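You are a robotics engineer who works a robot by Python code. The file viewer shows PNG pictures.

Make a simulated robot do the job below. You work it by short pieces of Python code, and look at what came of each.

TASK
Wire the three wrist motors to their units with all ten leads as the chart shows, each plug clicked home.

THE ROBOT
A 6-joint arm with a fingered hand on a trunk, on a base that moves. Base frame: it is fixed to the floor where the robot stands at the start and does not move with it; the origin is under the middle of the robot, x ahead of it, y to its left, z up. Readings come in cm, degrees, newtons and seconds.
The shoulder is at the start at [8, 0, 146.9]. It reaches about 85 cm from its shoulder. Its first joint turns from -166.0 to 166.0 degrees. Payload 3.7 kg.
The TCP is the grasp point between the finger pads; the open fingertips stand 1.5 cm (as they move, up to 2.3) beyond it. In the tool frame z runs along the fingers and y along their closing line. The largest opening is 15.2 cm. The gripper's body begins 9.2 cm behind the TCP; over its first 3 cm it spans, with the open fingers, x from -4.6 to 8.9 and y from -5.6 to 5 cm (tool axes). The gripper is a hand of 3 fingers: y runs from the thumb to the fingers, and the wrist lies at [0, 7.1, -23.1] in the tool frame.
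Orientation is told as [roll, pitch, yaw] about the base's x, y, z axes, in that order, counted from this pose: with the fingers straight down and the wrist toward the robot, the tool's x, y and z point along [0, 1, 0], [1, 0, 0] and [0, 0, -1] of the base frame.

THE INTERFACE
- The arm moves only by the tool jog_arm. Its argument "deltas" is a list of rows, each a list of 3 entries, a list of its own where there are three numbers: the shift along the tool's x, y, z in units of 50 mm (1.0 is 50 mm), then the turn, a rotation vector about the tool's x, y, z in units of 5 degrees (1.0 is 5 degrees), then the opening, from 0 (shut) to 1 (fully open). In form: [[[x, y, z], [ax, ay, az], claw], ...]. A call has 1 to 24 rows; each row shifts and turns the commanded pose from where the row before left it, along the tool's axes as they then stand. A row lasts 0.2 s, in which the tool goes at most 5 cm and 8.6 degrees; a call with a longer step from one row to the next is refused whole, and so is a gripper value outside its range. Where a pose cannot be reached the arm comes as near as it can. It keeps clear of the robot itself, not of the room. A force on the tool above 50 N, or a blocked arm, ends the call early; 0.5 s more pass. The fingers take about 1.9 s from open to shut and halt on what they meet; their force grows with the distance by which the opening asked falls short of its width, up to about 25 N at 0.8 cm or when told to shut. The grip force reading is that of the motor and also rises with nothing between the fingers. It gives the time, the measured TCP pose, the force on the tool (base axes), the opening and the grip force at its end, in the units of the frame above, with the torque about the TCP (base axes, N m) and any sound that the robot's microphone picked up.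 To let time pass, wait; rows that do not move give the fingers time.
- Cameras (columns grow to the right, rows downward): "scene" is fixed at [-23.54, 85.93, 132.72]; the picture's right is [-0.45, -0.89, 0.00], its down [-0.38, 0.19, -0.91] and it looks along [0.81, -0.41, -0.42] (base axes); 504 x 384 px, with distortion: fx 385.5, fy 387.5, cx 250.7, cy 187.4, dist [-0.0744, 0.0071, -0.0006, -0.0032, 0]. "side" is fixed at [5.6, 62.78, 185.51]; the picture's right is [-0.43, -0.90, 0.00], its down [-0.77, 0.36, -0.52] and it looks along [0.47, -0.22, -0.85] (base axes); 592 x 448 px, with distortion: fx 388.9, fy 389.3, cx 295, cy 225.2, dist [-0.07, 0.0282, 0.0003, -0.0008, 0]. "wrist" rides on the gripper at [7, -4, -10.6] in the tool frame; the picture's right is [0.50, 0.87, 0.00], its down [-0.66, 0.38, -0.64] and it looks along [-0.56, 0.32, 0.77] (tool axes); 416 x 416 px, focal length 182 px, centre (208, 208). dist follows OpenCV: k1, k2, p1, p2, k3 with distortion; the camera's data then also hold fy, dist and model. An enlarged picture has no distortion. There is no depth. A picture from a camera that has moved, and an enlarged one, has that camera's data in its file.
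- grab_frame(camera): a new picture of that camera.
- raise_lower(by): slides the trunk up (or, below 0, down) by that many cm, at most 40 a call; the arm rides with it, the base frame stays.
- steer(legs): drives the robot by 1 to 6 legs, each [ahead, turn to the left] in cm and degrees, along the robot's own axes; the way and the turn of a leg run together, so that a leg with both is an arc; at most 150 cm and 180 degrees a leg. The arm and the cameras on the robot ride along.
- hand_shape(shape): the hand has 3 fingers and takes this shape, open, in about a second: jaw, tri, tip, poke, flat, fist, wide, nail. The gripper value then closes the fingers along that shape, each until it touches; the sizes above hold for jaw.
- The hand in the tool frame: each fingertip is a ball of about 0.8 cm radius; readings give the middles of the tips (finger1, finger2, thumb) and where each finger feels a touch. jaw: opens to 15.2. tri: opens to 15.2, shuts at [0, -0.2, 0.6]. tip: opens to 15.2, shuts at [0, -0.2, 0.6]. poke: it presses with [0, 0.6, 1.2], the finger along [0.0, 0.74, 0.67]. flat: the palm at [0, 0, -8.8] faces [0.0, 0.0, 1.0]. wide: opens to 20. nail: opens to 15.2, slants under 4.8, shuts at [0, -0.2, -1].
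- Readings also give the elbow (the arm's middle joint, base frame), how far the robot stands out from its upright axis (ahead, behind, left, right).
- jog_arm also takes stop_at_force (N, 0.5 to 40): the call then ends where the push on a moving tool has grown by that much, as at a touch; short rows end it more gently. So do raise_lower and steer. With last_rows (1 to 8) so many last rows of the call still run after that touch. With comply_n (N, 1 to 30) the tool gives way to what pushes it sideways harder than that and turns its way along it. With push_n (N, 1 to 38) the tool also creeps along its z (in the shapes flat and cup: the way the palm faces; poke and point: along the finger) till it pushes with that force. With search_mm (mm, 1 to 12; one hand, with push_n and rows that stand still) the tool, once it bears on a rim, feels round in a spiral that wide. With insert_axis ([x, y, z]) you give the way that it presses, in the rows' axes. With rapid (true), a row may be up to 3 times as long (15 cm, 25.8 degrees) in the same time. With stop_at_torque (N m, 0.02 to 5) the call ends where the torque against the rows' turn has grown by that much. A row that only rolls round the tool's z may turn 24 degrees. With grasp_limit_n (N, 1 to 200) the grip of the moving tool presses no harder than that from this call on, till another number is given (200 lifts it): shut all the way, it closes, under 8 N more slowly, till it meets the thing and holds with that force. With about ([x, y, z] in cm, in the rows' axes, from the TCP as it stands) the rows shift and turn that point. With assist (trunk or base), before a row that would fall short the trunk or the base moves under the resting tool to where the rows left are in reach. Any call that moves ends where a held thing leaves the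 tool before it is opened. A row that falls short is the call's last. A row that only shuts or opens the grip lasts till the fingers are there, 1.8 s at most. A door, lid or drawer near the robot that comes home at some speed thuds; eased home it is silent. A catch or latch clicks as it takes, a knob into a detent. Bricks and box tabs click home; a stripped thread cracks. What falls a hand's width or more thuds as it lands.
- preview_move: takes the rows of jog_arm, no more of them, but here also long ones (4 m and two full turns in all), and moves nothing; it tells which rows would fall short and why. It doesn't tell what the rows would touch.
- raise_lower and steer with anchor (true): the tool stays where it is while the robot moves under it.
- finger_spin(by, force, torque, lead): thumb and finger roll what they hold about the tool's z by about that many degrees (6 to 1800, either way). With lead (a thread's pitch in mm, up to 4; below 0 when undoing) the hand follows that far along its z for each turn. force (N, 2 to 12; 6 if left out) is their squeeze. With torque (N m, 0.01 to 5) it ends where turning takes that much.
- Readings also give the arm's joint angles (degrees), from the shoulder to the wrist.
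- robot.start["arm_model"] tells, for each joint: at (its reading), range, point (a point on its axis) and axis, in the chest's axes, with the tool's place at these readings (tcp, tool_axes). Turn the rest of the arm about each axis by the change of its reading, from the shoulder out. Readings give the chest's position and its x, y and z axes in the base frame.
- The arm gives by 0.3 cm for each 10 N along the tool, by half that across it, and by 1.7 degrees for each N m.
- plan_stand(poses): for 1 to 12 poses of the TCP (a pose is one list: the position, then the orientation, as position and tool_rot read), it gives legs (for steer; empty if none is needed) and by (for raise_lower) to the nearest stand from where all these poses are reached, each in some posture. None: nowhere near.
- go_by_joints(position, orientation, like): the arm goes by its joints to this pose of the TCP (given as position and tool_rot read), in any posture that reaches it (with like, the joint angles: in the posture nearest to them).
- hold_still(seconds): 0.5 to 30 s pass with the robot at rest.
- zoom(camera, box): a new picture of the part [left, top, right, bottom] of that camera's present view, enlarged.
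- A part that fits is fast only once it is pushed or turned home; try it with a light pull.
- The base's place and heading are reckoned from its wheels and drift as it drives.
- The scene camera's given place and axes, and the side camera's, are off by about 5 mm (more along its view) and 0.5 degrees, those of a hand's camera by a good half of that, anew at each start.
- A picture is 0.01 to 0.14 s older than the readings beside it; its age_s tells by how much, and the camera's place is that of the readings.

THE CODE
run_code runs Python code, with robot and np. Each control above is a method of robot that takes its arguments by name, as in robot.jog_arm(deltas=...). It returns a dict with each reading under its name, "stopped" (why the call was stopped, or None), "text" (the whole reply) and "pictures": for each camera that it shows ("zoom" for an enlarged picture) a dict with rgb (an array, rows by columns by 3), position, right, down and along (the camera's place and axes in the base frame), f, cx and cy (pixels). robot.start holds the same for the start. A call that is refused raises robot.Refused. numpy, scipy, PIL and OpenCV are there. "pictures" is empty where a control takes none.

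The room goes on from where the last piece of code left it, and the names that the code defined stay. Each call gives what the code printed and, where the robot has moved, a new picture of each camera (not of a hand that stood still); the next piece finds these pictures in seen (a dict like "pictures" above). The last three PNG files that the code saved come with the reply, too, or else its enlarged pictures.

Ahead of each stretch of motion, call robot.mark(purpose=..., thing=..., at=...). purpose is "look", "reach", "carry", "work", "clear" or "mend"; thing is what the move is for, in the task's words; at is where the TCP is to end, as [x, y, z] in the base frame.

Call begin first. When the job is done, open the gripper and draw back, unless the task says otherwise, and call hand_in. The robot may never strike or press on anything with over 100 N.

Request:
begin()

```text
The code runs in /workdir/runs/start0.
time: 0.0
position: [32.87, -0.02, 79.9]
tool_rot: [-0.1, 0.0, 0.2]
force: [-0.1, -0.3, 0.0]
moment: [0.02, -0.05, 0.03]
finger_gap: 15.22
finger_force: 0.1
shape: jaw
fingertips: [[7.32, 4.23, 0.57], [-7.31, 4.26, 0.61], [-0.09, -8.45, 0.57]]
joint angles: [0.0, 7.4, 0.0, 66.5, 0.0, -113.9, 0.0]
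elbow: [15.84, 0.25, 113.82]
trunk travel left (down, up): [-82.9, 1.1]
robot x, y, heading: [-0.63, -0.09, -0.3]
stands out: [45.1, 26.8, 30.4, 30.4]
chest position: [-0.02, -0.1, 146.98]
chest axes: [[1.0, 0.0, 0.0], [0.0, 1.0, 0.0], [0.0, 0.0, 1.0]]
at 0 s; pictures: scene, wrist, side
```

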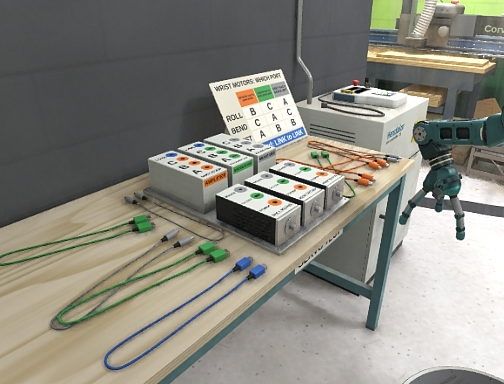

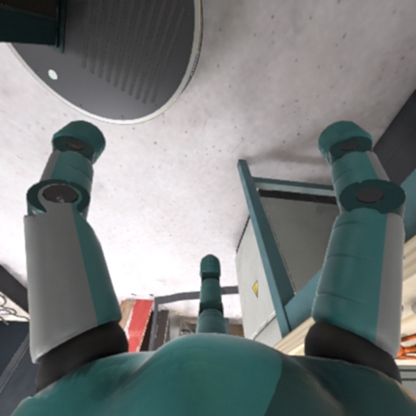

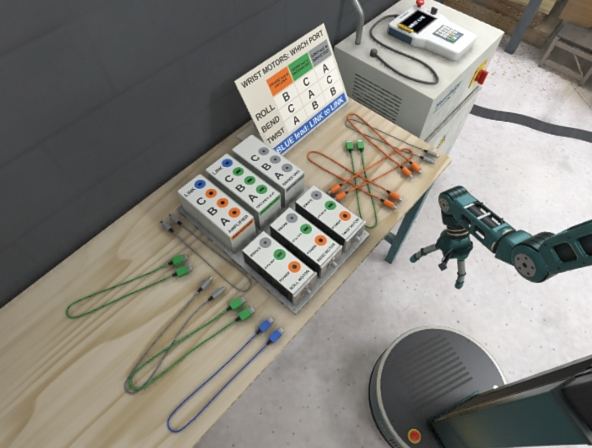

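```python
import numpy as np, cv2, os, json
from PIL import Image
print({k:v for k,v in robot.start.items() if k not in('pictures',)})
def save(p,name):
    Image.fromarray(np.asarray(p['rgb']).astype(np.uint8)).save(name)
for c,p in robot.start['pictures'].items():
    print(c,{k:v for k,v in p.items() if k!='rgb'})
a=robot.zoom(camera='side',box=[225,15,365,165]); p=a['pictures']['zoom']; print({k:(v if k!='rgb' else v.shape) for k,v in p.items()}); save(p,'a.png')
a=robot.zoom(camera='side',box=[170,125,320,255]); p=a['pictures']['zoom']; save(p,'b.png')
a=robot.zoom(camera='side',box=[235,175,385,315]); p=a['pictures']['zoom']; save(p,'c.png')
```

```text
{'stopped': None, 'text': 'time: 0.0\nposition: [32.87, -0.02, 79.9]\ntool_rot: [-0.1, 0.0, 0.2]\nforce: [-0.1, -0.3, 0.0]\nmoment: [0.02, -0.05, 0.03]\nfinger_gap: 15.22\nfinger_force: 0.1\nshape: jaw\nfingertips: [[7.32, 4.23, 0.57], [-7.31, 4.26, 0.61], [-0.09, -8.45, 0.57]]\njoint angles: [0.0, 7.4, 0.0, 66.5, 0.0, -113.9, 0.0]\nelbow: [15.84, 0.25, 113.82]\ntrunk travel left (down, up): [-82.9, 1.1]\nrobot x, y, heading: [-0.63, -0.09, -0.3]\nstands out: [45.1, 26.8, 30.4, 30.4]\nchest position: [-0.02, -0.1, 146.98]\nchest axes: [[1.0, 0.0, 0.0], [0.0, 1.0, 0.0], [0.0, 0.0, 1.0]]', 'time': 0.0, 'position': [32.87, -0.02, 79.9], 'tool_rot': [-0.1, 0.0, 0.2], 'force': [-0.1, -0.3, 0.0], 'moment': [0.02, -0.05, 0.03], 'finger_gap': 15.22, 'finger_force': 0.1, 'shape': 'jaw', 'fingertips': [[7.32, 4.23, 0.57], [-7.31, 4.26, 0.61], [-0.09, -8.45, 0.57]], 'joint angles': [0.0, 7.4, 0.0, 66.5, 0.0, -113.9, 0.0], 'elbow': [15.84, 0.25, 113.82], 'trunk travel left (down, up)': [-82.9, 1.1], 'robot x, y, heading': [-0.63, -0.09, -0.3], 'stands out': [45.1, 26.8, 30.4, 30.4], 'chest position': [-0.02, -0.1, 146.98], 'chest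 axes': [[1.0, 0.0, 0.0], [0.0, 1.0, 0.0], [0.0, 0.0, 1.0]], 'arm_model': {'at': [0.0, 7.4, 0.0, 66.47, -0.01, -113.87, -0.01], 'range': [[-164.0, 164.0], [-66.0, 124.0], [0.0, 0.0], [2.0, 147.0], [-164.0, 164.0], [-115.0, 55.0], [-172.0, 172.0]], 'point': [[8.0, 0.0, 9.83], [8.0, 0.0, 0.01], [9.32, 0.0, -10.15], [15.87, 0.0, -33.39], [22.94, 0.0, -39.08], [40.04, 0.0, -44.03], [35.54, 0.0, -49.39]], 'axis': [[0.0, 0.0, -1.0], [0.0, -1.0, 0.0], [0.0, 0.0, 0.0], [0.0, -1.0, 0.0], [0.9607, 0.0, -0.2778], [0.0, -1.0, 0.0002], [-0.6428, -0.0002, -0.766]], 'slides': [False, False, False, False, False, False, False], 'tcp': [32.97, 0.0, -67.08], 'tool_axes': [[-0.0001, 1.0, -0.0001], [1.0, 0.0001, 0.0], [0.0, -0.0001, -1.0]]}}
scene {'position': array([-23.54,  85.93, 132.72]), 'right': array([-0.4531, -0.8915,  0.    ]), 'down': array([-0.3784,  0.1923, -0.9055]), 'along': array([ 0.8072, -0.4103, -0.4244]), 'f': 385.5, 'cx': 250.7, 'cy': 187.4, 'fy': 387.5, 'dist': array([-0.0744,  0.0071, -0.0006, -0.0032,  0.    ]), 'model': 'radial', 'age_s': 0.015}
wrist {'position': array([28.94,  7.02, 90.39]), 'right': array([ 8.657e-01,  5.006e-01, -2.000e-04]), 'down': array([ 0.3833, -0.6626,  0.6434]), 'along': array([ 0.322 , -0.557 , -0.7655]), 'f': 182.0, 'cx': 208.0, 'cy': 208.0, 'age_s': 0.03}
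side {'position': array([  5.6 ,  62.78, 185.51]), 'right': array([-0.4267, -0.9044,  0.    ]), 'down': array([-0.7715,  0.364 , -0.5217]), 'along': array([ 0.4719, -0.2226, -0.8531]), 'f': 388.9, 'cx': 295.0, 'cy': 225.2, 'fy': 389.3, 'dist': array([-0.07  ,  0.0282,  0.0003, -0.0008,  0.    ]), 'model': 'radial', 'age_s': 0.033}
{'position': array([  5.6 ,  62.78, 185.51]), 'right': array([-0.4267, -0.9044,  0.    ]), 'down': array([-0.7715,  0.364 , -0.5217]), 'along': array([ 0.4719, -0.2226, -0.8531]), 'f': 1135.4, 'cx': 295.5, 'cy': 626.3, 'age_s': 0.033, 'rgb': (450, 592, 3)}
at 0 s; pictures: a.png, b.png, c.png
```

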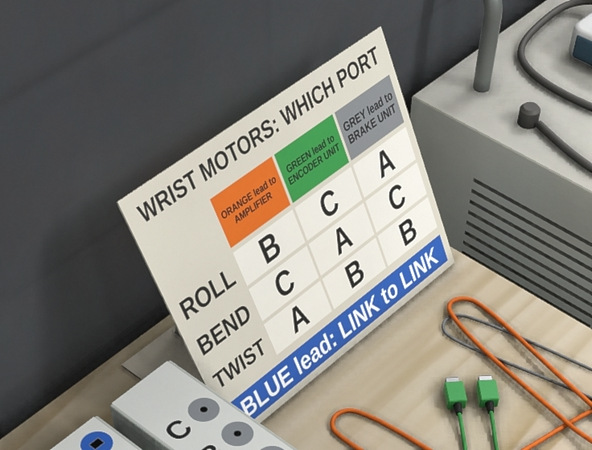

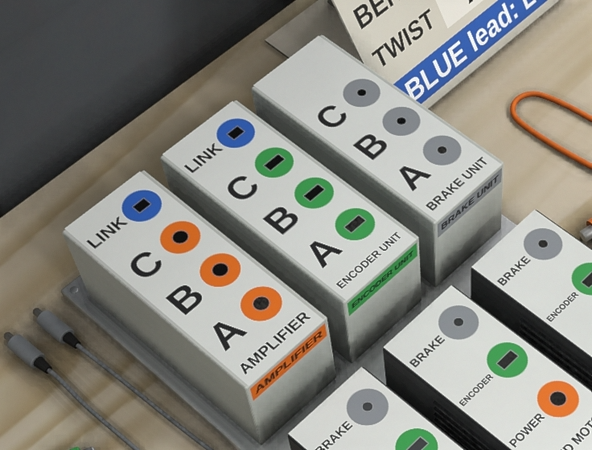

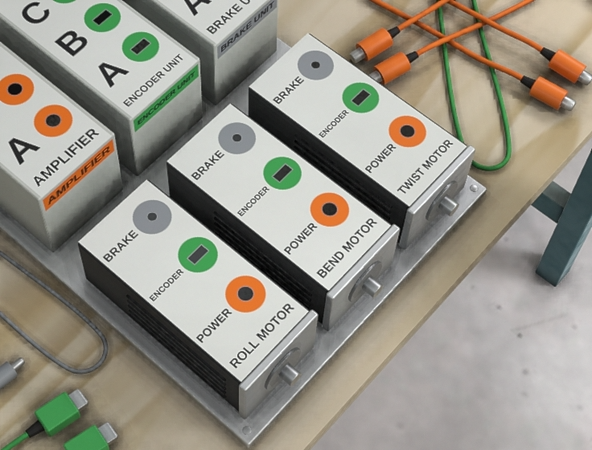

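```python
def Z(cam,box,name=None):
    p=robot.zoom(camera=cam,box=box)['pictures']['zoom']
    if name: save(p,name)
    return p
Z('side',[295,105,445,235],'a.png')
Z('side',[140,200,290,350],'b.png')
Z('side',[50,230,300,440],'c.png')
```

```text
at 0 s; pictures: a.png, b.png, c.png
```

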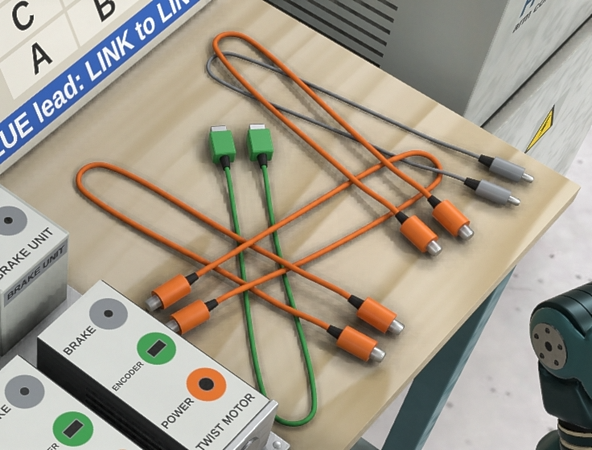

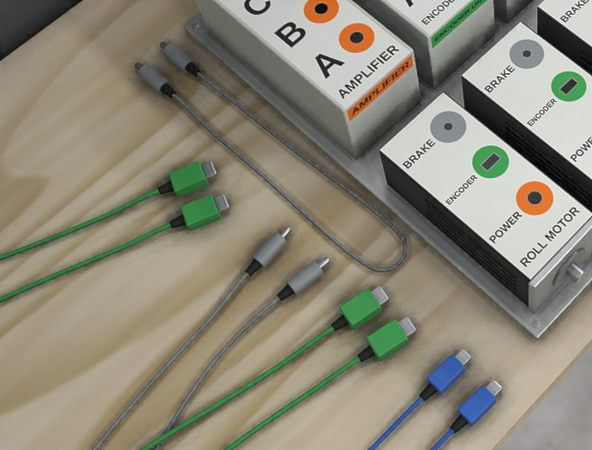

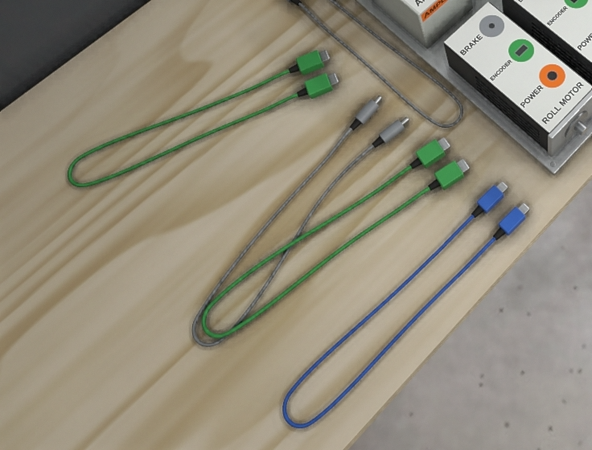

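```python
Z('side',[225,285,295,350],'a.png')
Z('side',[260,235,325,285],'b.png')
Z('side',[185,150,275,220],'c.png')
```

```text
at 0 s; pictures: a.png, b.png, c.png
```

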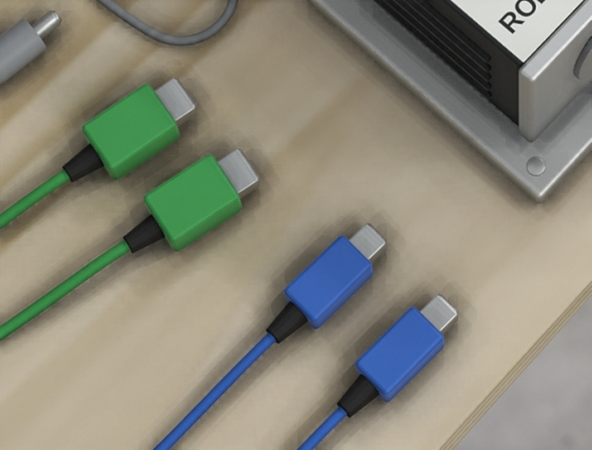

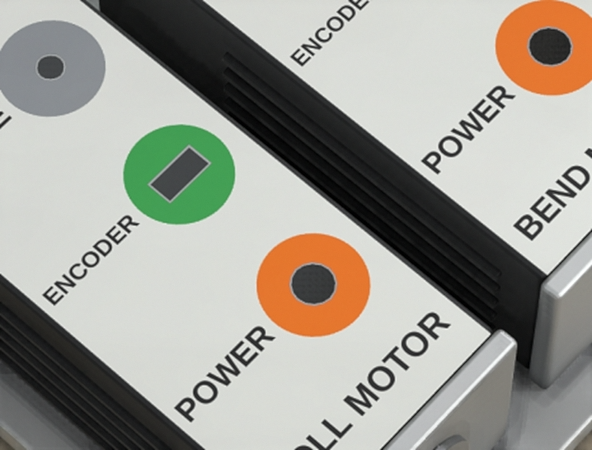

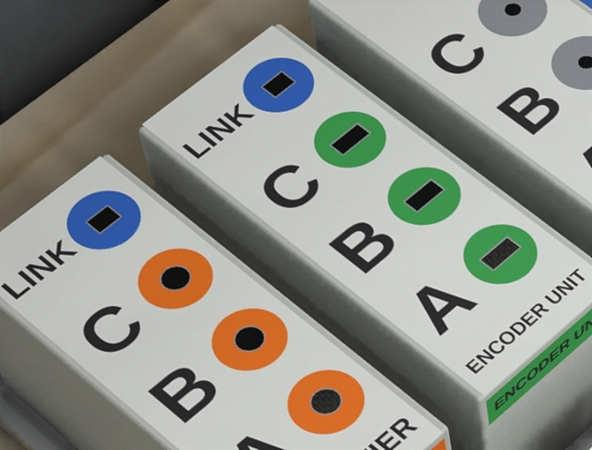

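```python
Z('scene',[140,125,285,215],'a.png')
Z('scene',[210,150,350,255],'b.png')
Z('scene',[120,185,280,295],'c.png')
```

```text
at 0 s; pictures: a.png, b.png, c.png
```

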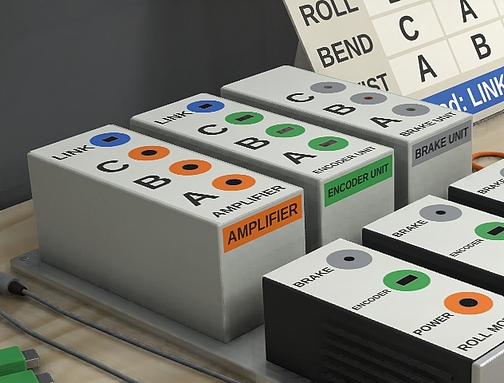

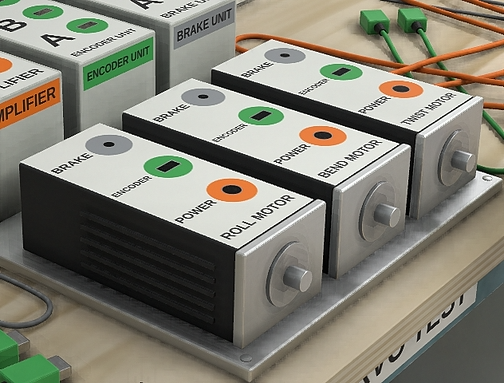

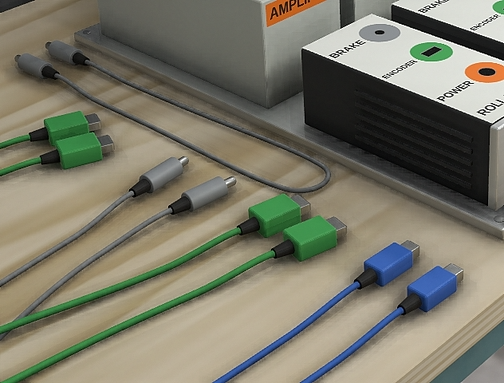

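```python
import time
from scipy.spatial.transform import Rotation as Rot
from scipy.optimize import least_squares
def camR(p): return np.array([p['right'],p['down'],p['along']],float)
def proj(p,X):
    X=np.asarray(X,float); c=(X-np.asarray(p['position']))@camR(p).T
    x=c[...,0]/c[...,2]; y=c[...,1]/c[...,2]
    if 'dist' in p and p['dist'] is not None:
        k1,k2,p1,p2,k3=p['dist']; r2=x*x+y*y; g=1+k1*r2+k2*r2*r2+k3*r2**3
        x,y=x*g+2*p1*x*y+p2*(r2+2*x*x), y*g+p1*(r2+2*y*y)+2*p2*x*y
    return np.stack([p['f']*x+p['cx'],p.get('fy',p['f'])*y+p['cy']],-1)
def ray(p,uv):
    uv=np.asarray(uv,float)
    x=(uv[...,0]-p['cx'])/p['f']; y=(uv[...,1]-p['cy'])/p.get('fy',p['f'])
    if 'dist' in p and p['dist'] is not None:
        q=cv2.undistortPoints(np.stack([x,y],-1).reshape(-1,1,2),np.eye(3),np.asarray(p['dist'])).reshape(x.shape+(2,)); x,y=q[...,0],q[...,1]
    d=np.stack([x,y,np.ones_like(x)],-1)@camR(p)
    return d/np.linalg.norm(d,axis=-1,keepdims=True)
def onz(p,uv,z):
    d=ray(p,uv); o=np.asarray(p['position'],float)
    return o+d*((z-o[2])/d[...,2])[...,None]
def tri(obs):
    A=np.zeros((3,3));b=np.zeros(3)
    for p,uv in obs:
        d=ray(p,uv);M=np.eye(3)-np.outer(d,d);A+=M;b+=M@np.asarray(p['position'])
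    X=np.linalg.solve(A,b)
    return X,[float(np.linalg.norm(np.cross(X-np.asarray(p['position']),ray(p,uv)))) for p,uv in obs]
for box in ([200,150,298,224],[200,150,299,225],[200,150,274,206],[100,100,198,174]):
    t=time.time();p=Z('side',box); print(box,p['rgb'].shape,p['f'],p['cx'],p['cy'],time.time()-t)
p=Z('scene',[200,150,284,214]);print(p['rgb'].shape,p['f'],p['cx'],p['cy'])
p=Z('wrist',[150,150,220,220]);print(p['rgb'].shape,p['f'],p['cx'],p['cy'])
p=Z('wrist',[0,0,416,416]);print(p['rgb'].shape,p['f'],p['cx'],p['cy'])
```

```text
[200, 150, 298, 224] (450, 592, 3) 2333.8 573.6 455.6 1.2264795303344727
[200, 150, 299, 225] (450, 592, 3) 2310.0 567.8 450.2 0.9896514415740967
[200, 150, 274, 206] (450, 592, 3) 3086.1 758.6 601.4 0.7622692584991455
[100, 100, 198, 174] (450, 592, 3) 2263.8 1159.3 746.9 0.6694974899291992
(383, 504, 3) 2309.6 304.0 223.7
(416, 416, 3) 1081.7 344.7 344.7
(416, 416, 3) 182.0 208.0 208.0
at 0 s; pictures: 018_zoom.png, 019_zoom.png, 020_zoom.png
```

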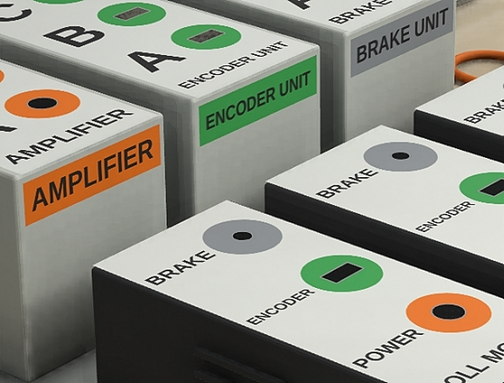

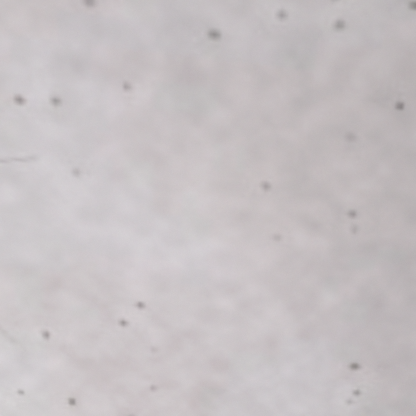

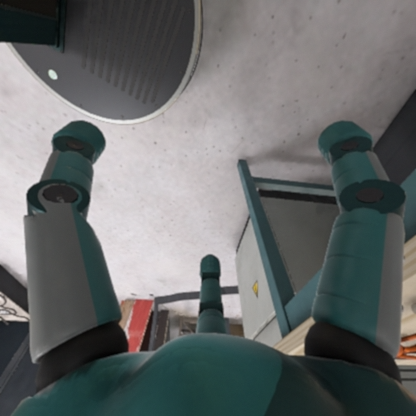

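```python
DIM={'side':(592,448),'scene':(504,384),'wrist':(416,416)}
def mosaic(cam,box,k=6):
    W,H=DIM[cam]; tw,th=W/k,H/k
    l,t,r,b=box
    nx=max(1,int(np.ceil((r-l-8)/(tw-8)))); ny=max(1,int(np.ceil((b-t-8)/(th-8))))
    xs=np.linspace(l,max(l,r-tw),nx); ys=np.linspace(t,max(t,b-th),ny)
    tiles=[]
    for y in ys:
        for x in xs:
            x=min(x,W-tw); y=min(y,H-th)
            tiles.append(Z(cam,[int(x),int(y),int(x)+int(tw),int(y)+int(th)]))
    F=float(np.median([q['f'] for q in tiles]))
    x0=min((0-q['cx'])/q['f'] for q in tiles); x1=max((q['rgb'].shape[1]-q['cx'])/q['f'] for q in tiles)
    y0=min((0-q['cy'])/q['f'] for q in tiles); y1=max((q['rgb'].shape[0]-q['cy'])/q['f'] for q in tiles)
    w=int((x1-x0)*F); h=int((y1-y0)*F); cx=-x0*F; cy=-y0*F
    acc=np.zeros((h,w,3),np.float32); wt=np.zeros((h,w),np.float32)
    for q in tiles:
        s=F/q['f']; M=np.array([[s,0,cx-s*q['cx']],[0,s,cy-s*q['cy']]])
        hh,ww=q['rgb'].shape[:2]
        m=np.minimum.outer(np.minimum(np.arange(hh),np.arange(hh)[::-1]),np.minimum(np.arange(ww),np.arange(ww)[::-1])).astype(np.float32)
        m=np.clip(m-1,0,20)**2
        mw=cv2.warpAffine(m,M,(w,h)); acc+=cv2.warpAffine(q['rgb'].astype(np.float32),M,(w,h),flags=cv2.INTER_CUBIC)*mw[...,None]; wt+=mw
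    img=np.clip(acc/np.maximum(wt,1e-6)[...,None],0,255).astype(np.uint8)
    out={k_:tiles[0][k_] for k_ in('position','right','down','along')}; out.update(rgb=img,f=F,cx=cx,cy=cy)
    return out
S0=mosaic('side',[50,90,460,445]); C0=mosaic('scene',[0,110,430,384])
print(S0['rgb'].shape,C0['rgb'].shape)
save(S0,'S0.png'); save(C0,'C0.png')
```

```text
(2156, 2493, 3) (1653, 2606, 3)
at 0 s; pictures: none, as the robot has not moved
```

View /workdir/runs/start0/S0.png

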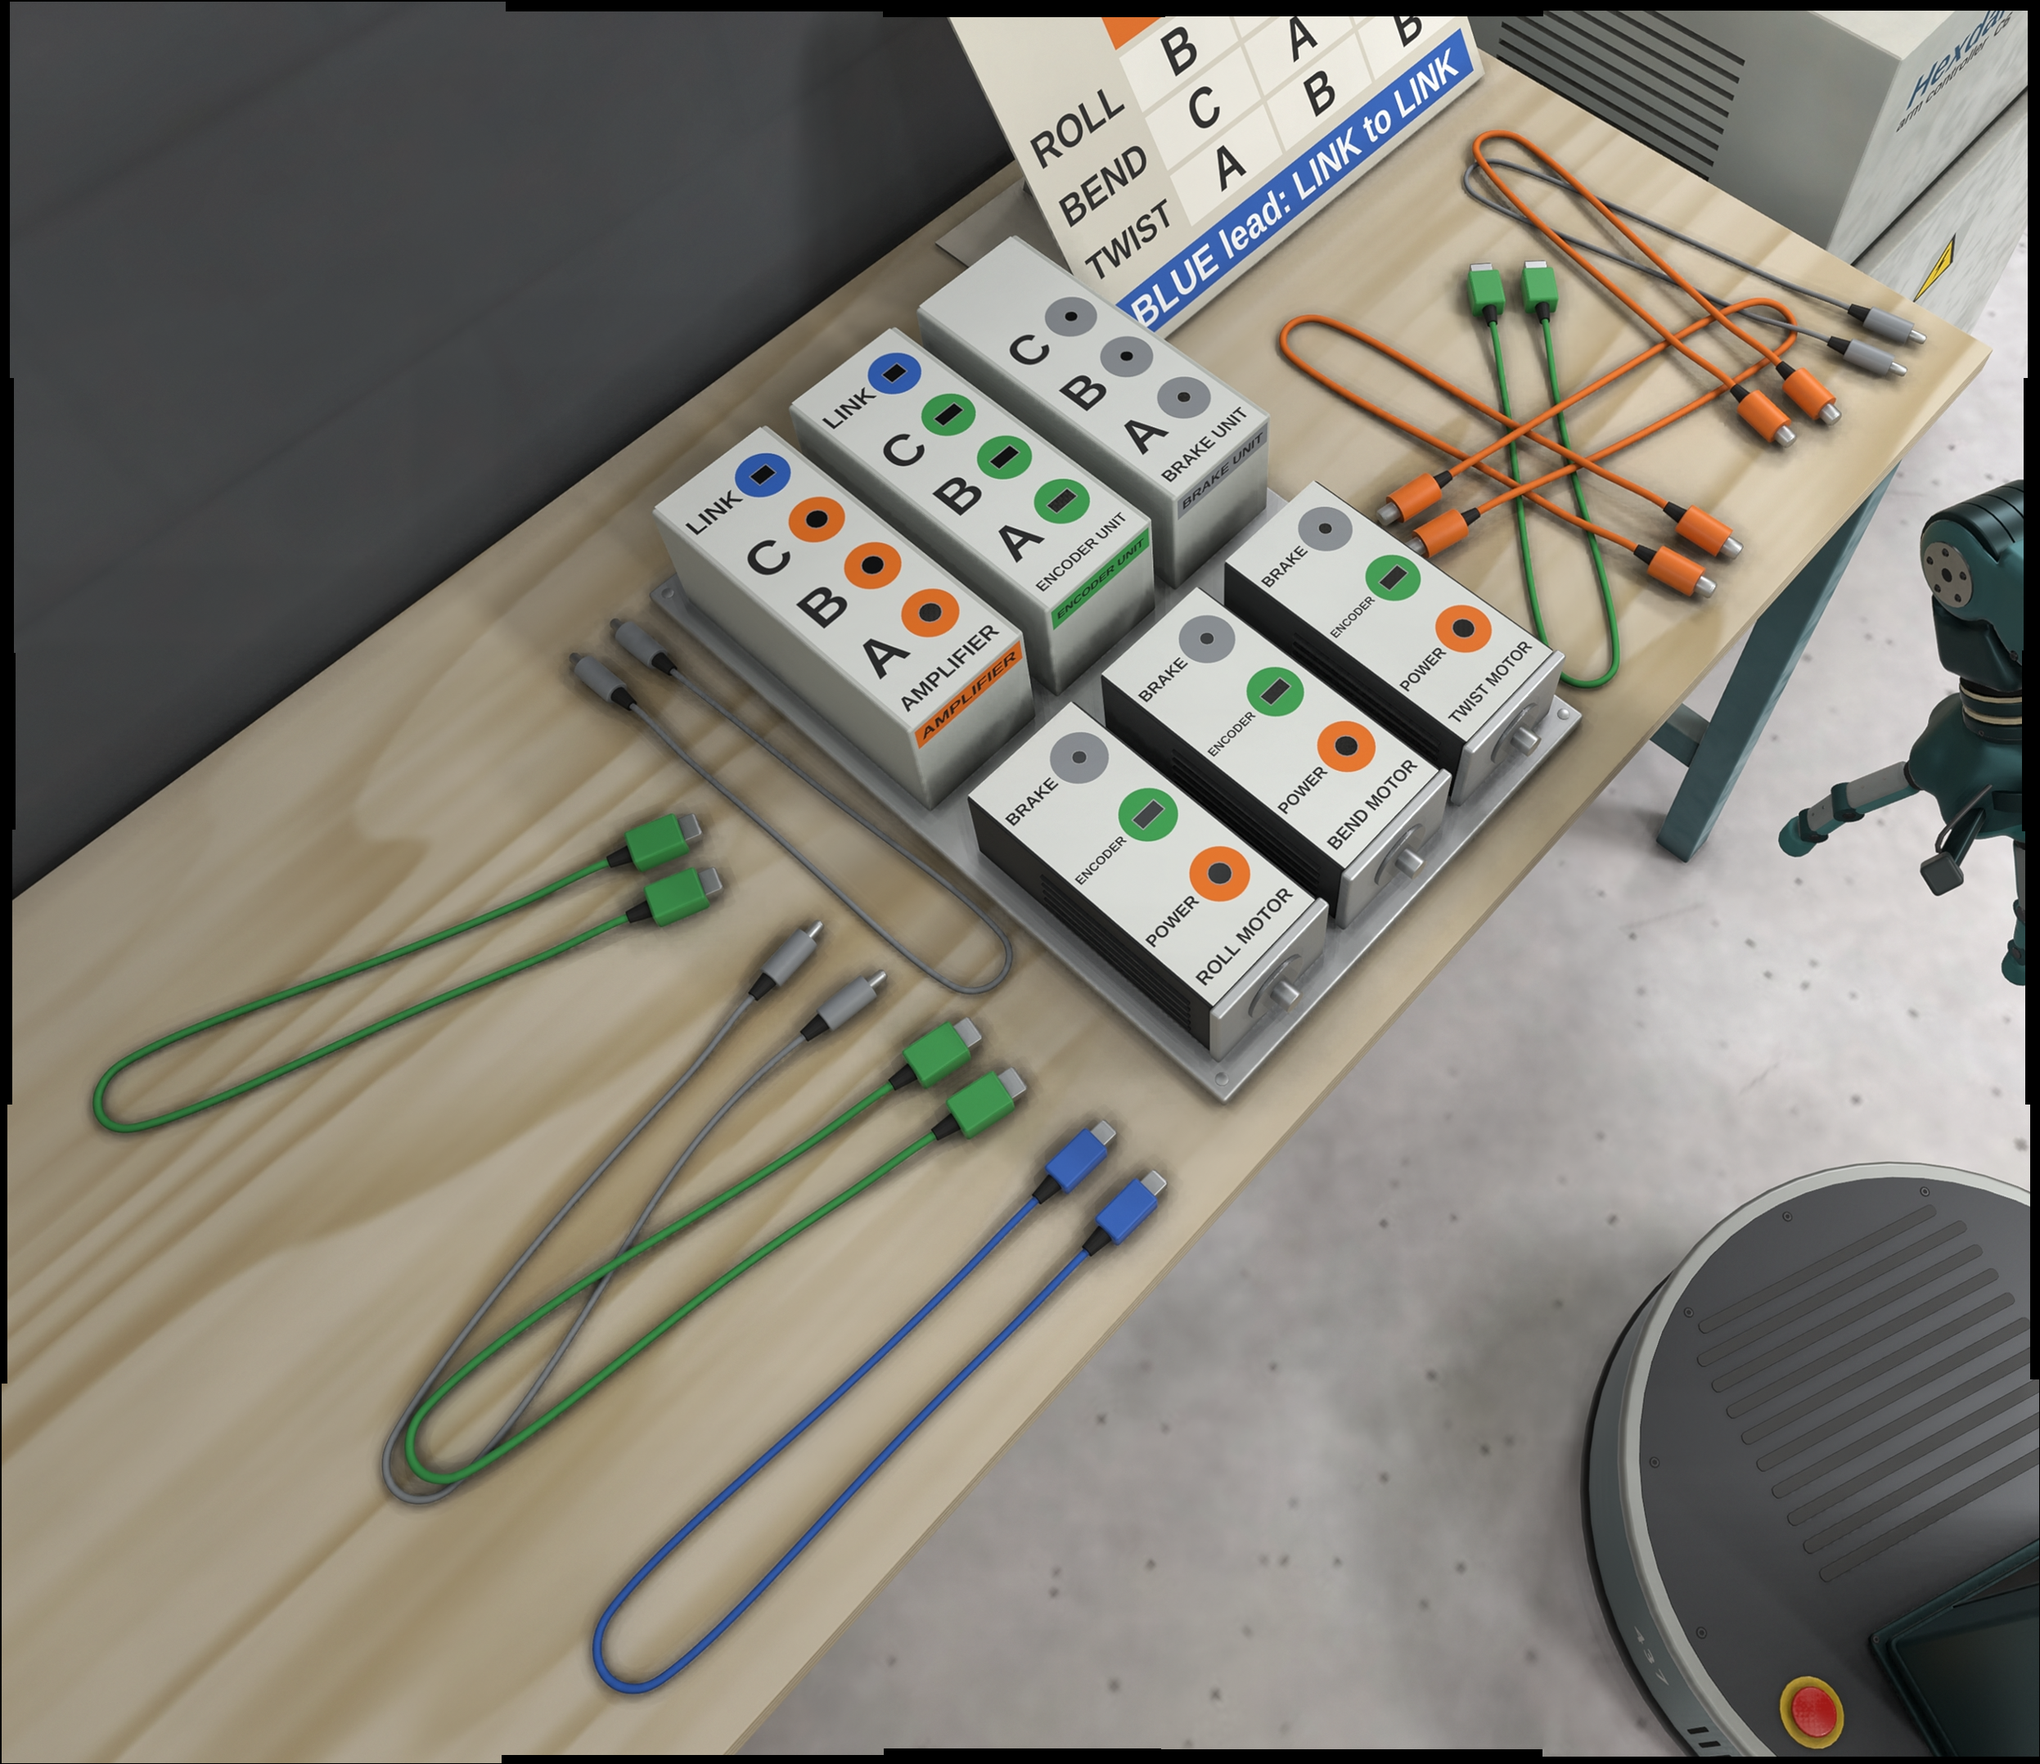

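View /workdir/runs/start0/C0.png

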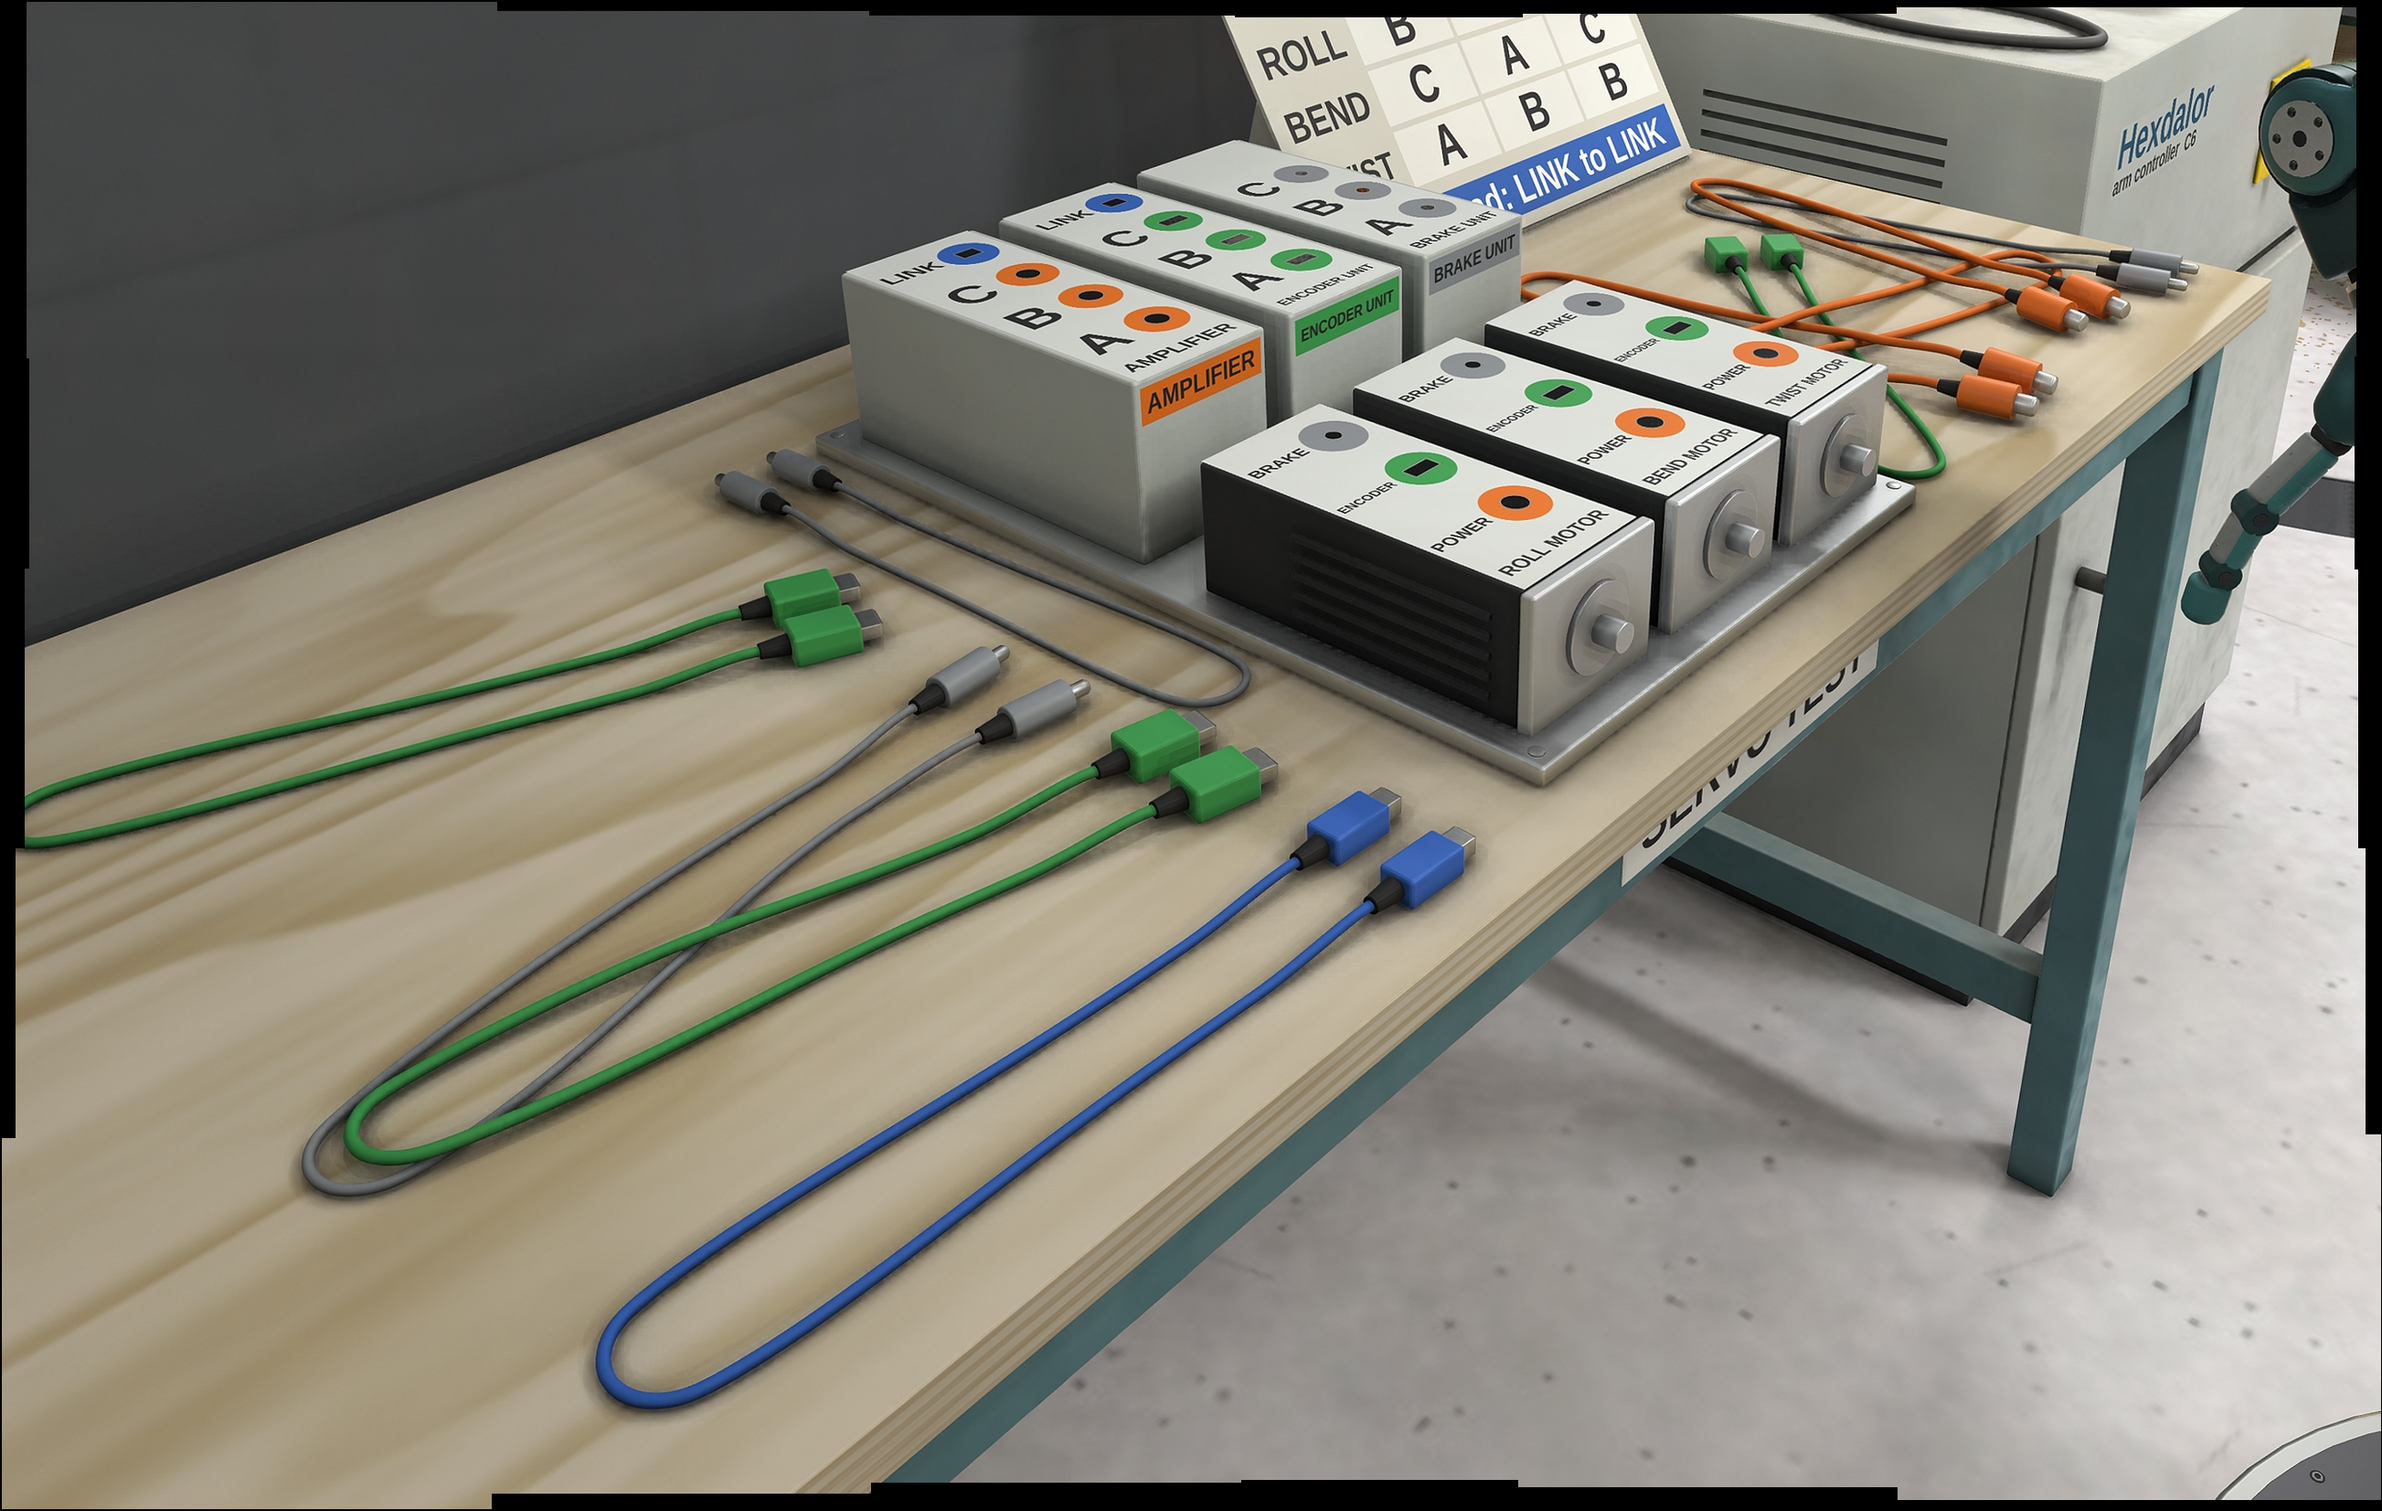

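```python
from scipy import ndimage as ndi
sS=2493/2072; sC=2606/2408
seedS={'ampL':(775,482),'ampC':(829,527),'ampB':(886,574),'ampA':(944,622),'encL':(908,379),'encC':(963,421),'encB':(1020,464),'encA':(1078,509),
'brkC':(1087,321),'brkB':(1144,362),'brkA':(1202,403),'rollB':(1096,769),'rollE':(1166,827),'rollP':(1238,887),'bendB':(1226,649),'bendE':(1295,702),'bendP':(1367,758),'twistB':(1346,537),'twistE':(1414,586),'twistP':(1486,638)}
seedC={'ampL':(978,256),'ampC':(1038,277),'ampB':(1102,299),'ampA':(1169,322),'encL':(1126,205),'encC':(1186,223),'encB':(1249,242),'encA':(1315,262),
'brkC':(1315,175),'brkB':(1377,192),'brkA':(1443,210),'rollB':(1348,440),'rollE':(1436,472),'rollP':(1531,508),'bendB':(1489,369),'bendE':(1575,397),'bendP':(1668,427),'twistB':(1611,307),'twistE':(1695,332),'twistP':(1785,357)}
def ringpts(img,uv,rx,ry):
    # outer edge of coloured ring -> subpixel edge points
    g=img.astype(np.float32); pts=[]
    for a in np.linspace(0,2*np.pi,90,endpoint=False):
        s=np.linspace(0.65,1.3,66)
        x=uv[0]+s*rx*np.cos(a); y=uv[1]+s*ry*np.sin(a)
        v=np.stack([ndi.map_coordinates(g[...,c],[y,x],order=1) for c in range(3)],-1).mean(1)
        d=np.gradient(ndi.gaussian_filter1d(v,1.5)); i=int(np.argmax(d[3:-3]))+3
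        w=np.clip(d[max(0,i-4):i+5],0,None); ii=(np.arange(max(0,i-4),max(0,i-4)+len(w))*w).sum()/w.sum()
        ss=np.interp(ii,np.arange(66),s); pts.append([uv[0]+ss*rx*np.cos(a),uv[1]+ss*ry*np.sin(a)])
    return np.array(pts)
def fitring(p,uv,z,r=1.6):
    # rectify on plane z and fit circle
    X=onz(p,np.array(uv,float),z); g=p['rgb'].astype(np.float32).mean(2)
    for it in range(2):
        a=np.linspace(0,2*np.pi,120,endpoint=False); s=np.linspace(r-0.5,r+0.5,81)
        P=X+np.stack([np.outer(np.cos(a),s),np.outer(np.sin(a),s),np.zeros((120,81))],-1)
        q=proj(p,P); v=ndi.map_coordinates(g,[q[...,1],q[...,0]],order=1)
        d=np.gradient(ndi.gaussian_filter1d(v,2,axis=1),axis=1); i=np.argmax(d[:,3:-3],1)+3
        E=P[np.arange(120),i][:,:2]
        f=least_squares(lambda c:np.linalg.norm(E-c[:2],axis=1)-c[2],[X[0],X[1],r],loss='cauchy',f_scale=0.02)
        X=np.array([f.x[0],f.x[1],z]); r=f.x[2]
    return X,r,float(np.median(np.abs(f.fun)))
PT={}
for k in seedS:
    X,e=tri([(S0,np.array(seedS[k])*sS),(C0,np.array(seedC[k])*sC)])
    a,r1,e1=fitring(S0,np.array(seedS[k])*sS,X[2]); b,r2,e2=fitring(C0,np.array(seedC[k])*sC,X[2])
    PT[k]=(proj(S0,a),proj(C0,b))
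    X,e=tri([(S0,PT[k][0]),(C0,PT[k][1])])
    print(k,X.round(2),np.round(e,2),round(r1,3),round(r2,3),round(e1,3),round(e2,3))
for n,a,b in [('tablecorner',(2023,356),(2296,283)),('platecorner',(1244,1120),(1562,795)),('screw1',(1241,1096),(1553,759)),('screw2',(1589,725),(1914,490)),('screw3',(679,602),(846,440))]:
    print(n,*[np.round(x,2) for x in tri([(S0,np.array(a)*sS),(C0,np.array(b)*sC)])])
```

```text
ampL [81.79 58.38 93.34] [0.13 0.13] 1.709 1.712 0.001 0.013
ampC [77.12 56.46 93.38] [0.13 0.13] 1.707 1.704 0.002 0.012
ampB [72.41 54.54 93.43] [0.12 0.12] 1.707 1.707 0.001 0.011
ampA [67.74 52.62 93.47] [0.13 0.13] 1.705 1.706 0.0 0.013
encL [85.94 48.27 93.46] [0.17 0.17] 1.713 1.705 0.012 0.013
encC [81.27 46.37 93.51] [0.17 0.17] 1.707 1.708 0.0 0.014
encB [76.58 44.45 93.55] [0.17 0.17] 1.705 1.707 0.002 0.017
encA [71.92 42.54 93.59] [0.17 0.17] 1.703 1.704 0.001 0.013
brkC [85.45 36.28 93.62] [0.21 0.21] 1.706 1.7 0.002 0.014
brkB [80.75 34.38 93.67] [0.21 0.21] 1.707 1.704 0.012 0.019
brkA [76.08 32.48 93.71] [0.21 0.21] 1.701 1.703 0.001 0.014
rollB [56.58 48.03 90.6 ] [0.11 0.11] 1.703 1.702 0.001 0.012
rollE [51.5  45.94 90.64] [0.11 0.11] 1.697 1.698 0.001 0.012
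rollP [46.4  43.84 90.68] [0.1 0.1] 1.696 1.701 0.0 0.012
bendB [60.77 37.97 90.71] [0.15 0.15] 1.702 1.7 0.002 0.013
bendE [55.7  35.89 90.75] [0.15 0.15] 1.696 1.703 0.001 0.01
bendP [50.6  33.8  90.79] [0.14 0.14] 1.693 1.704 0.001 0.012
twistB [64.96 27.93 90.82] [0.18 0.18] 1.698 1.699 0.001 0.012
twistE [59.88 25.86 90.86] [0.18 0.18] 1.698 1.702 0.002 0.012
twistP [54.77 23.78 90.91] [0.17 0.17] 1.695 1.701 0.001 0.012
tablecorner [ 63.12 -24.69  83.69] [0.25 0.25]
platecorner [36.74 47.91 82.69] [0.04 0.04]
screw1 [37.76 47.7  83.78] [0.04 0.04]
screw2 [50.01 18.33 84.1 ] [0.17 0.17]
screw3 [83.45 66.45 83.2 ] [0.09 0.09]
at 0 s; pictures: none, as the robot has not moved
```

```python
Z('side',[395,175,525,300],'a.png')
Z('scene',[385,105,504,250],'b.png')
Z('side',[360,150,592,448],'c.png')
```

```text
at 0 s; pictures: a.png, b.png, c.png
```

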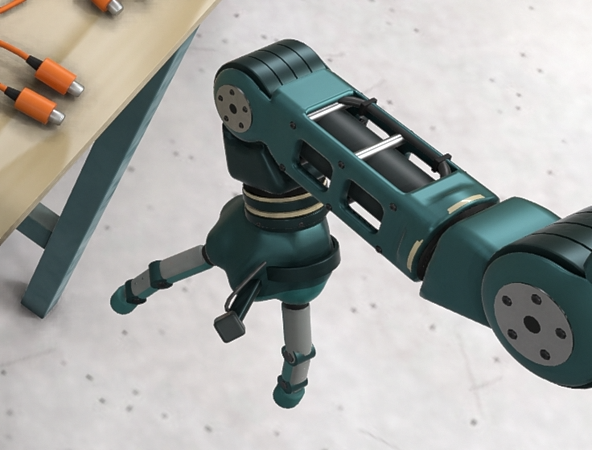

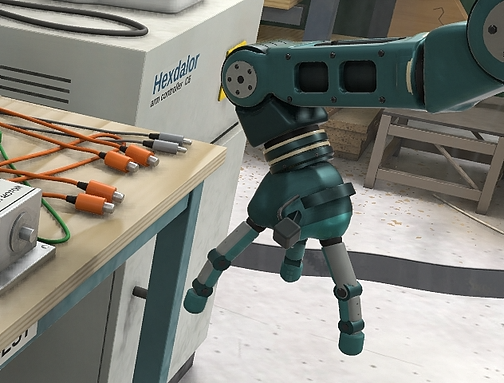

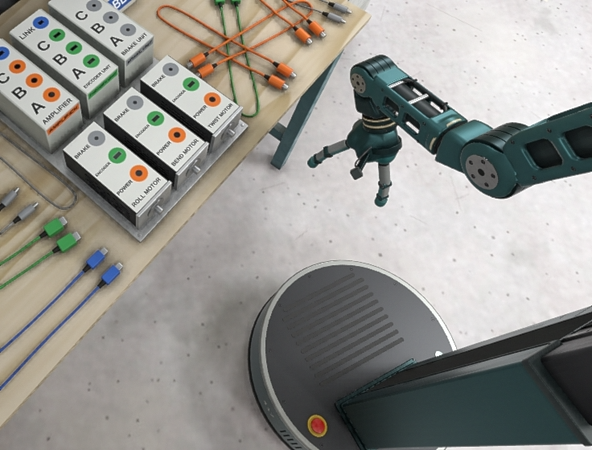

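```python
def mkcam(p,c):
    q=dict(p); R=camR(p)@Rot.from_rotvec(np.radians(c[3:6])).as_matrix().T
    q['position']=np.asarray(p['position'],float)+c[:3]; q['right'],q['down'],q['along']=R; return q
def portlocal(du,dv,dm,um,vm):
    L={}
    for j,n in enumerate(['amp','enc','brk']):
        for i,m in enumerate('ABCL'):
            if n+m!='brkL': L[n+m]=(i*du,(1-j)*dv,0)
    for j,n in enumerate(['roll','bend','twist']):
        for i,m in enumerate('BEP'): L[n+m]=(um-i*dm,(1-j)*dv+vm,1)
    return L
def portsW(x):
    L=portlocal(*x[5:10]); c,s=np.cos(np.radians(x[4])),np.sin(np.radians(x[4]))
    return {k:np.array([x[0]+c*u-s*v,x[1]+s*u+c*v,x[2+m]]) for k,(u,v,m) in L.items()}
def res(x):
    W=portsW(x); s=mkcam(S0,x[10:16]); c=mkcam(C0,x[16:22]); r=[]
    for k in PT: r+=list((proj(s,W[k])-PT[k][0])/0.3)+list((proj(c,W[k])-PT[k][1])/0.3)
    r+=list(x[10:13]/0.4)+list(x[13:16]/0.3)+list(x[16:19]/0.4)+list(x[19:22]/0.3)
    return np.array(r)
f=least_squares(res,np.r_[71.9,42.5,93.6,90.7,22.3,5,10.9,5.5,-12,0,np.zeros(12)])
xb=f.x; print(xb.round(3)); print(np.abs(f.fun[:80]).max()*0.3)
CC={'side':xb[10:16].copy(),'scene':xb[16:22].copy()}
S0c=mkcam(S0,CC['side']); C0c=mkcam(C0,CC['scene'])
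for n,a,b in [('tablecorner',(2023,356),(2296,283)),('platecorner',(1244,1120),(1562,795)),('screw1',(1241,1096),(1553,759)),('screw2',(1589,725),(1914,490)),('screw3',(679,602),(846,440)),('knot',(363,820),(437,605))]:
    print(n,*[np.round(x,2) for x in tri([(S0c,np.array(a)*sS),(C0c,np.array(b)*sC)])])
TH=xb[4]; T0=np.array([xb[0],xb[1],0.]); RT=Rot.from_euler('z',TH,degrees=True).as_matrix()
def t2w(P): return np.asarray(P,float)@RT.T+T0
def w2t(P): return (np.asarray(P,float)-T0)@RT
def ortho(p,z,ur,vr,s=12,grid=5):
    us=np.arange(ur[1],ur[0],-1/s); vs=np.arange(vr[1],vr[0],-1/s)
    U,V=np.meshgrid(us,vs,indexing='ij'); q=proj(p,t2w(np.stack([U,V,np.full_like(U,z)],-1))).astype(np.float32)
    im=cv2.remap(np.ascontiguousarray(p['rgb']),q[...,0],q[...,1],cv2.INTER_CUBIC)
    if grid:
        for u in np.arange(np.ceil(ur[0]/grid)*grid,ur[1],grid):
            y=int(round((ur[1]-u)*s)); cv2.putText(im,'%g'%u,(0,y+4),0,0.4,(255,255,0),1)
            for v in np.arange(np.ceil(vr[0]/grid)*grid,vr[1],grid):
                x=int(round((vr[1]-v)*s)); cv2.drawMarker(im,(x,y),(255,0,255),cv2.MARKER_CROSS,5,1)
        for v in np.arange(np.ceil(vr[0]/grid)*grid,vr[1],grid):
            cv2.putText(im,'%g'%v,(int((vr[1]-v)*s)-8,10),0,0.4,(255,255,0),1)
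    return im
Image.fromarray(ortho(S0c,83.8,(-40,35),(-65,70),10)).save('a.png')
print(w2t([8,0,147]),w2t([0,0,0]))
```

```text
[ 7.1326e+01  4.2615e+01  9.3324e+01  9.0335e+01  2.2744e+01  4.9770e+00
  1.0925e+01  5.4680e+00 -1.1917e+01  3.0000e-03  3.3300e-01  6.6000e-02
 -1.6000e-01 -4.0000e-02  3.9700e-01  1.2800e-01 -3.3300e-01 -6.6000e-02
  1.6000e-01  4.5200e-01  8.8000e-02 -2.2200e-01]
0.29185581042258946
tablecorner [ 63.22 -25.47  82.39] [0.02 0.02]
platecorner [36.37 47.94 82.32] [0.08 0.08]
screw1 [37.38 47.72 83.42] [0.01 0.01]
screw2 [49.76 18.19 83.4 ] [0.02 0.02]
screw3 [82.41 66.53 83.32] [0.02 0.02]
knot [76.11 88.42 81.94] [0.07 0.07]
[-74.87741939 -14.81891045 147.        ] [-82.2553641 -11.7260264   0.       ]
at 0 s; pictures: a.png
```

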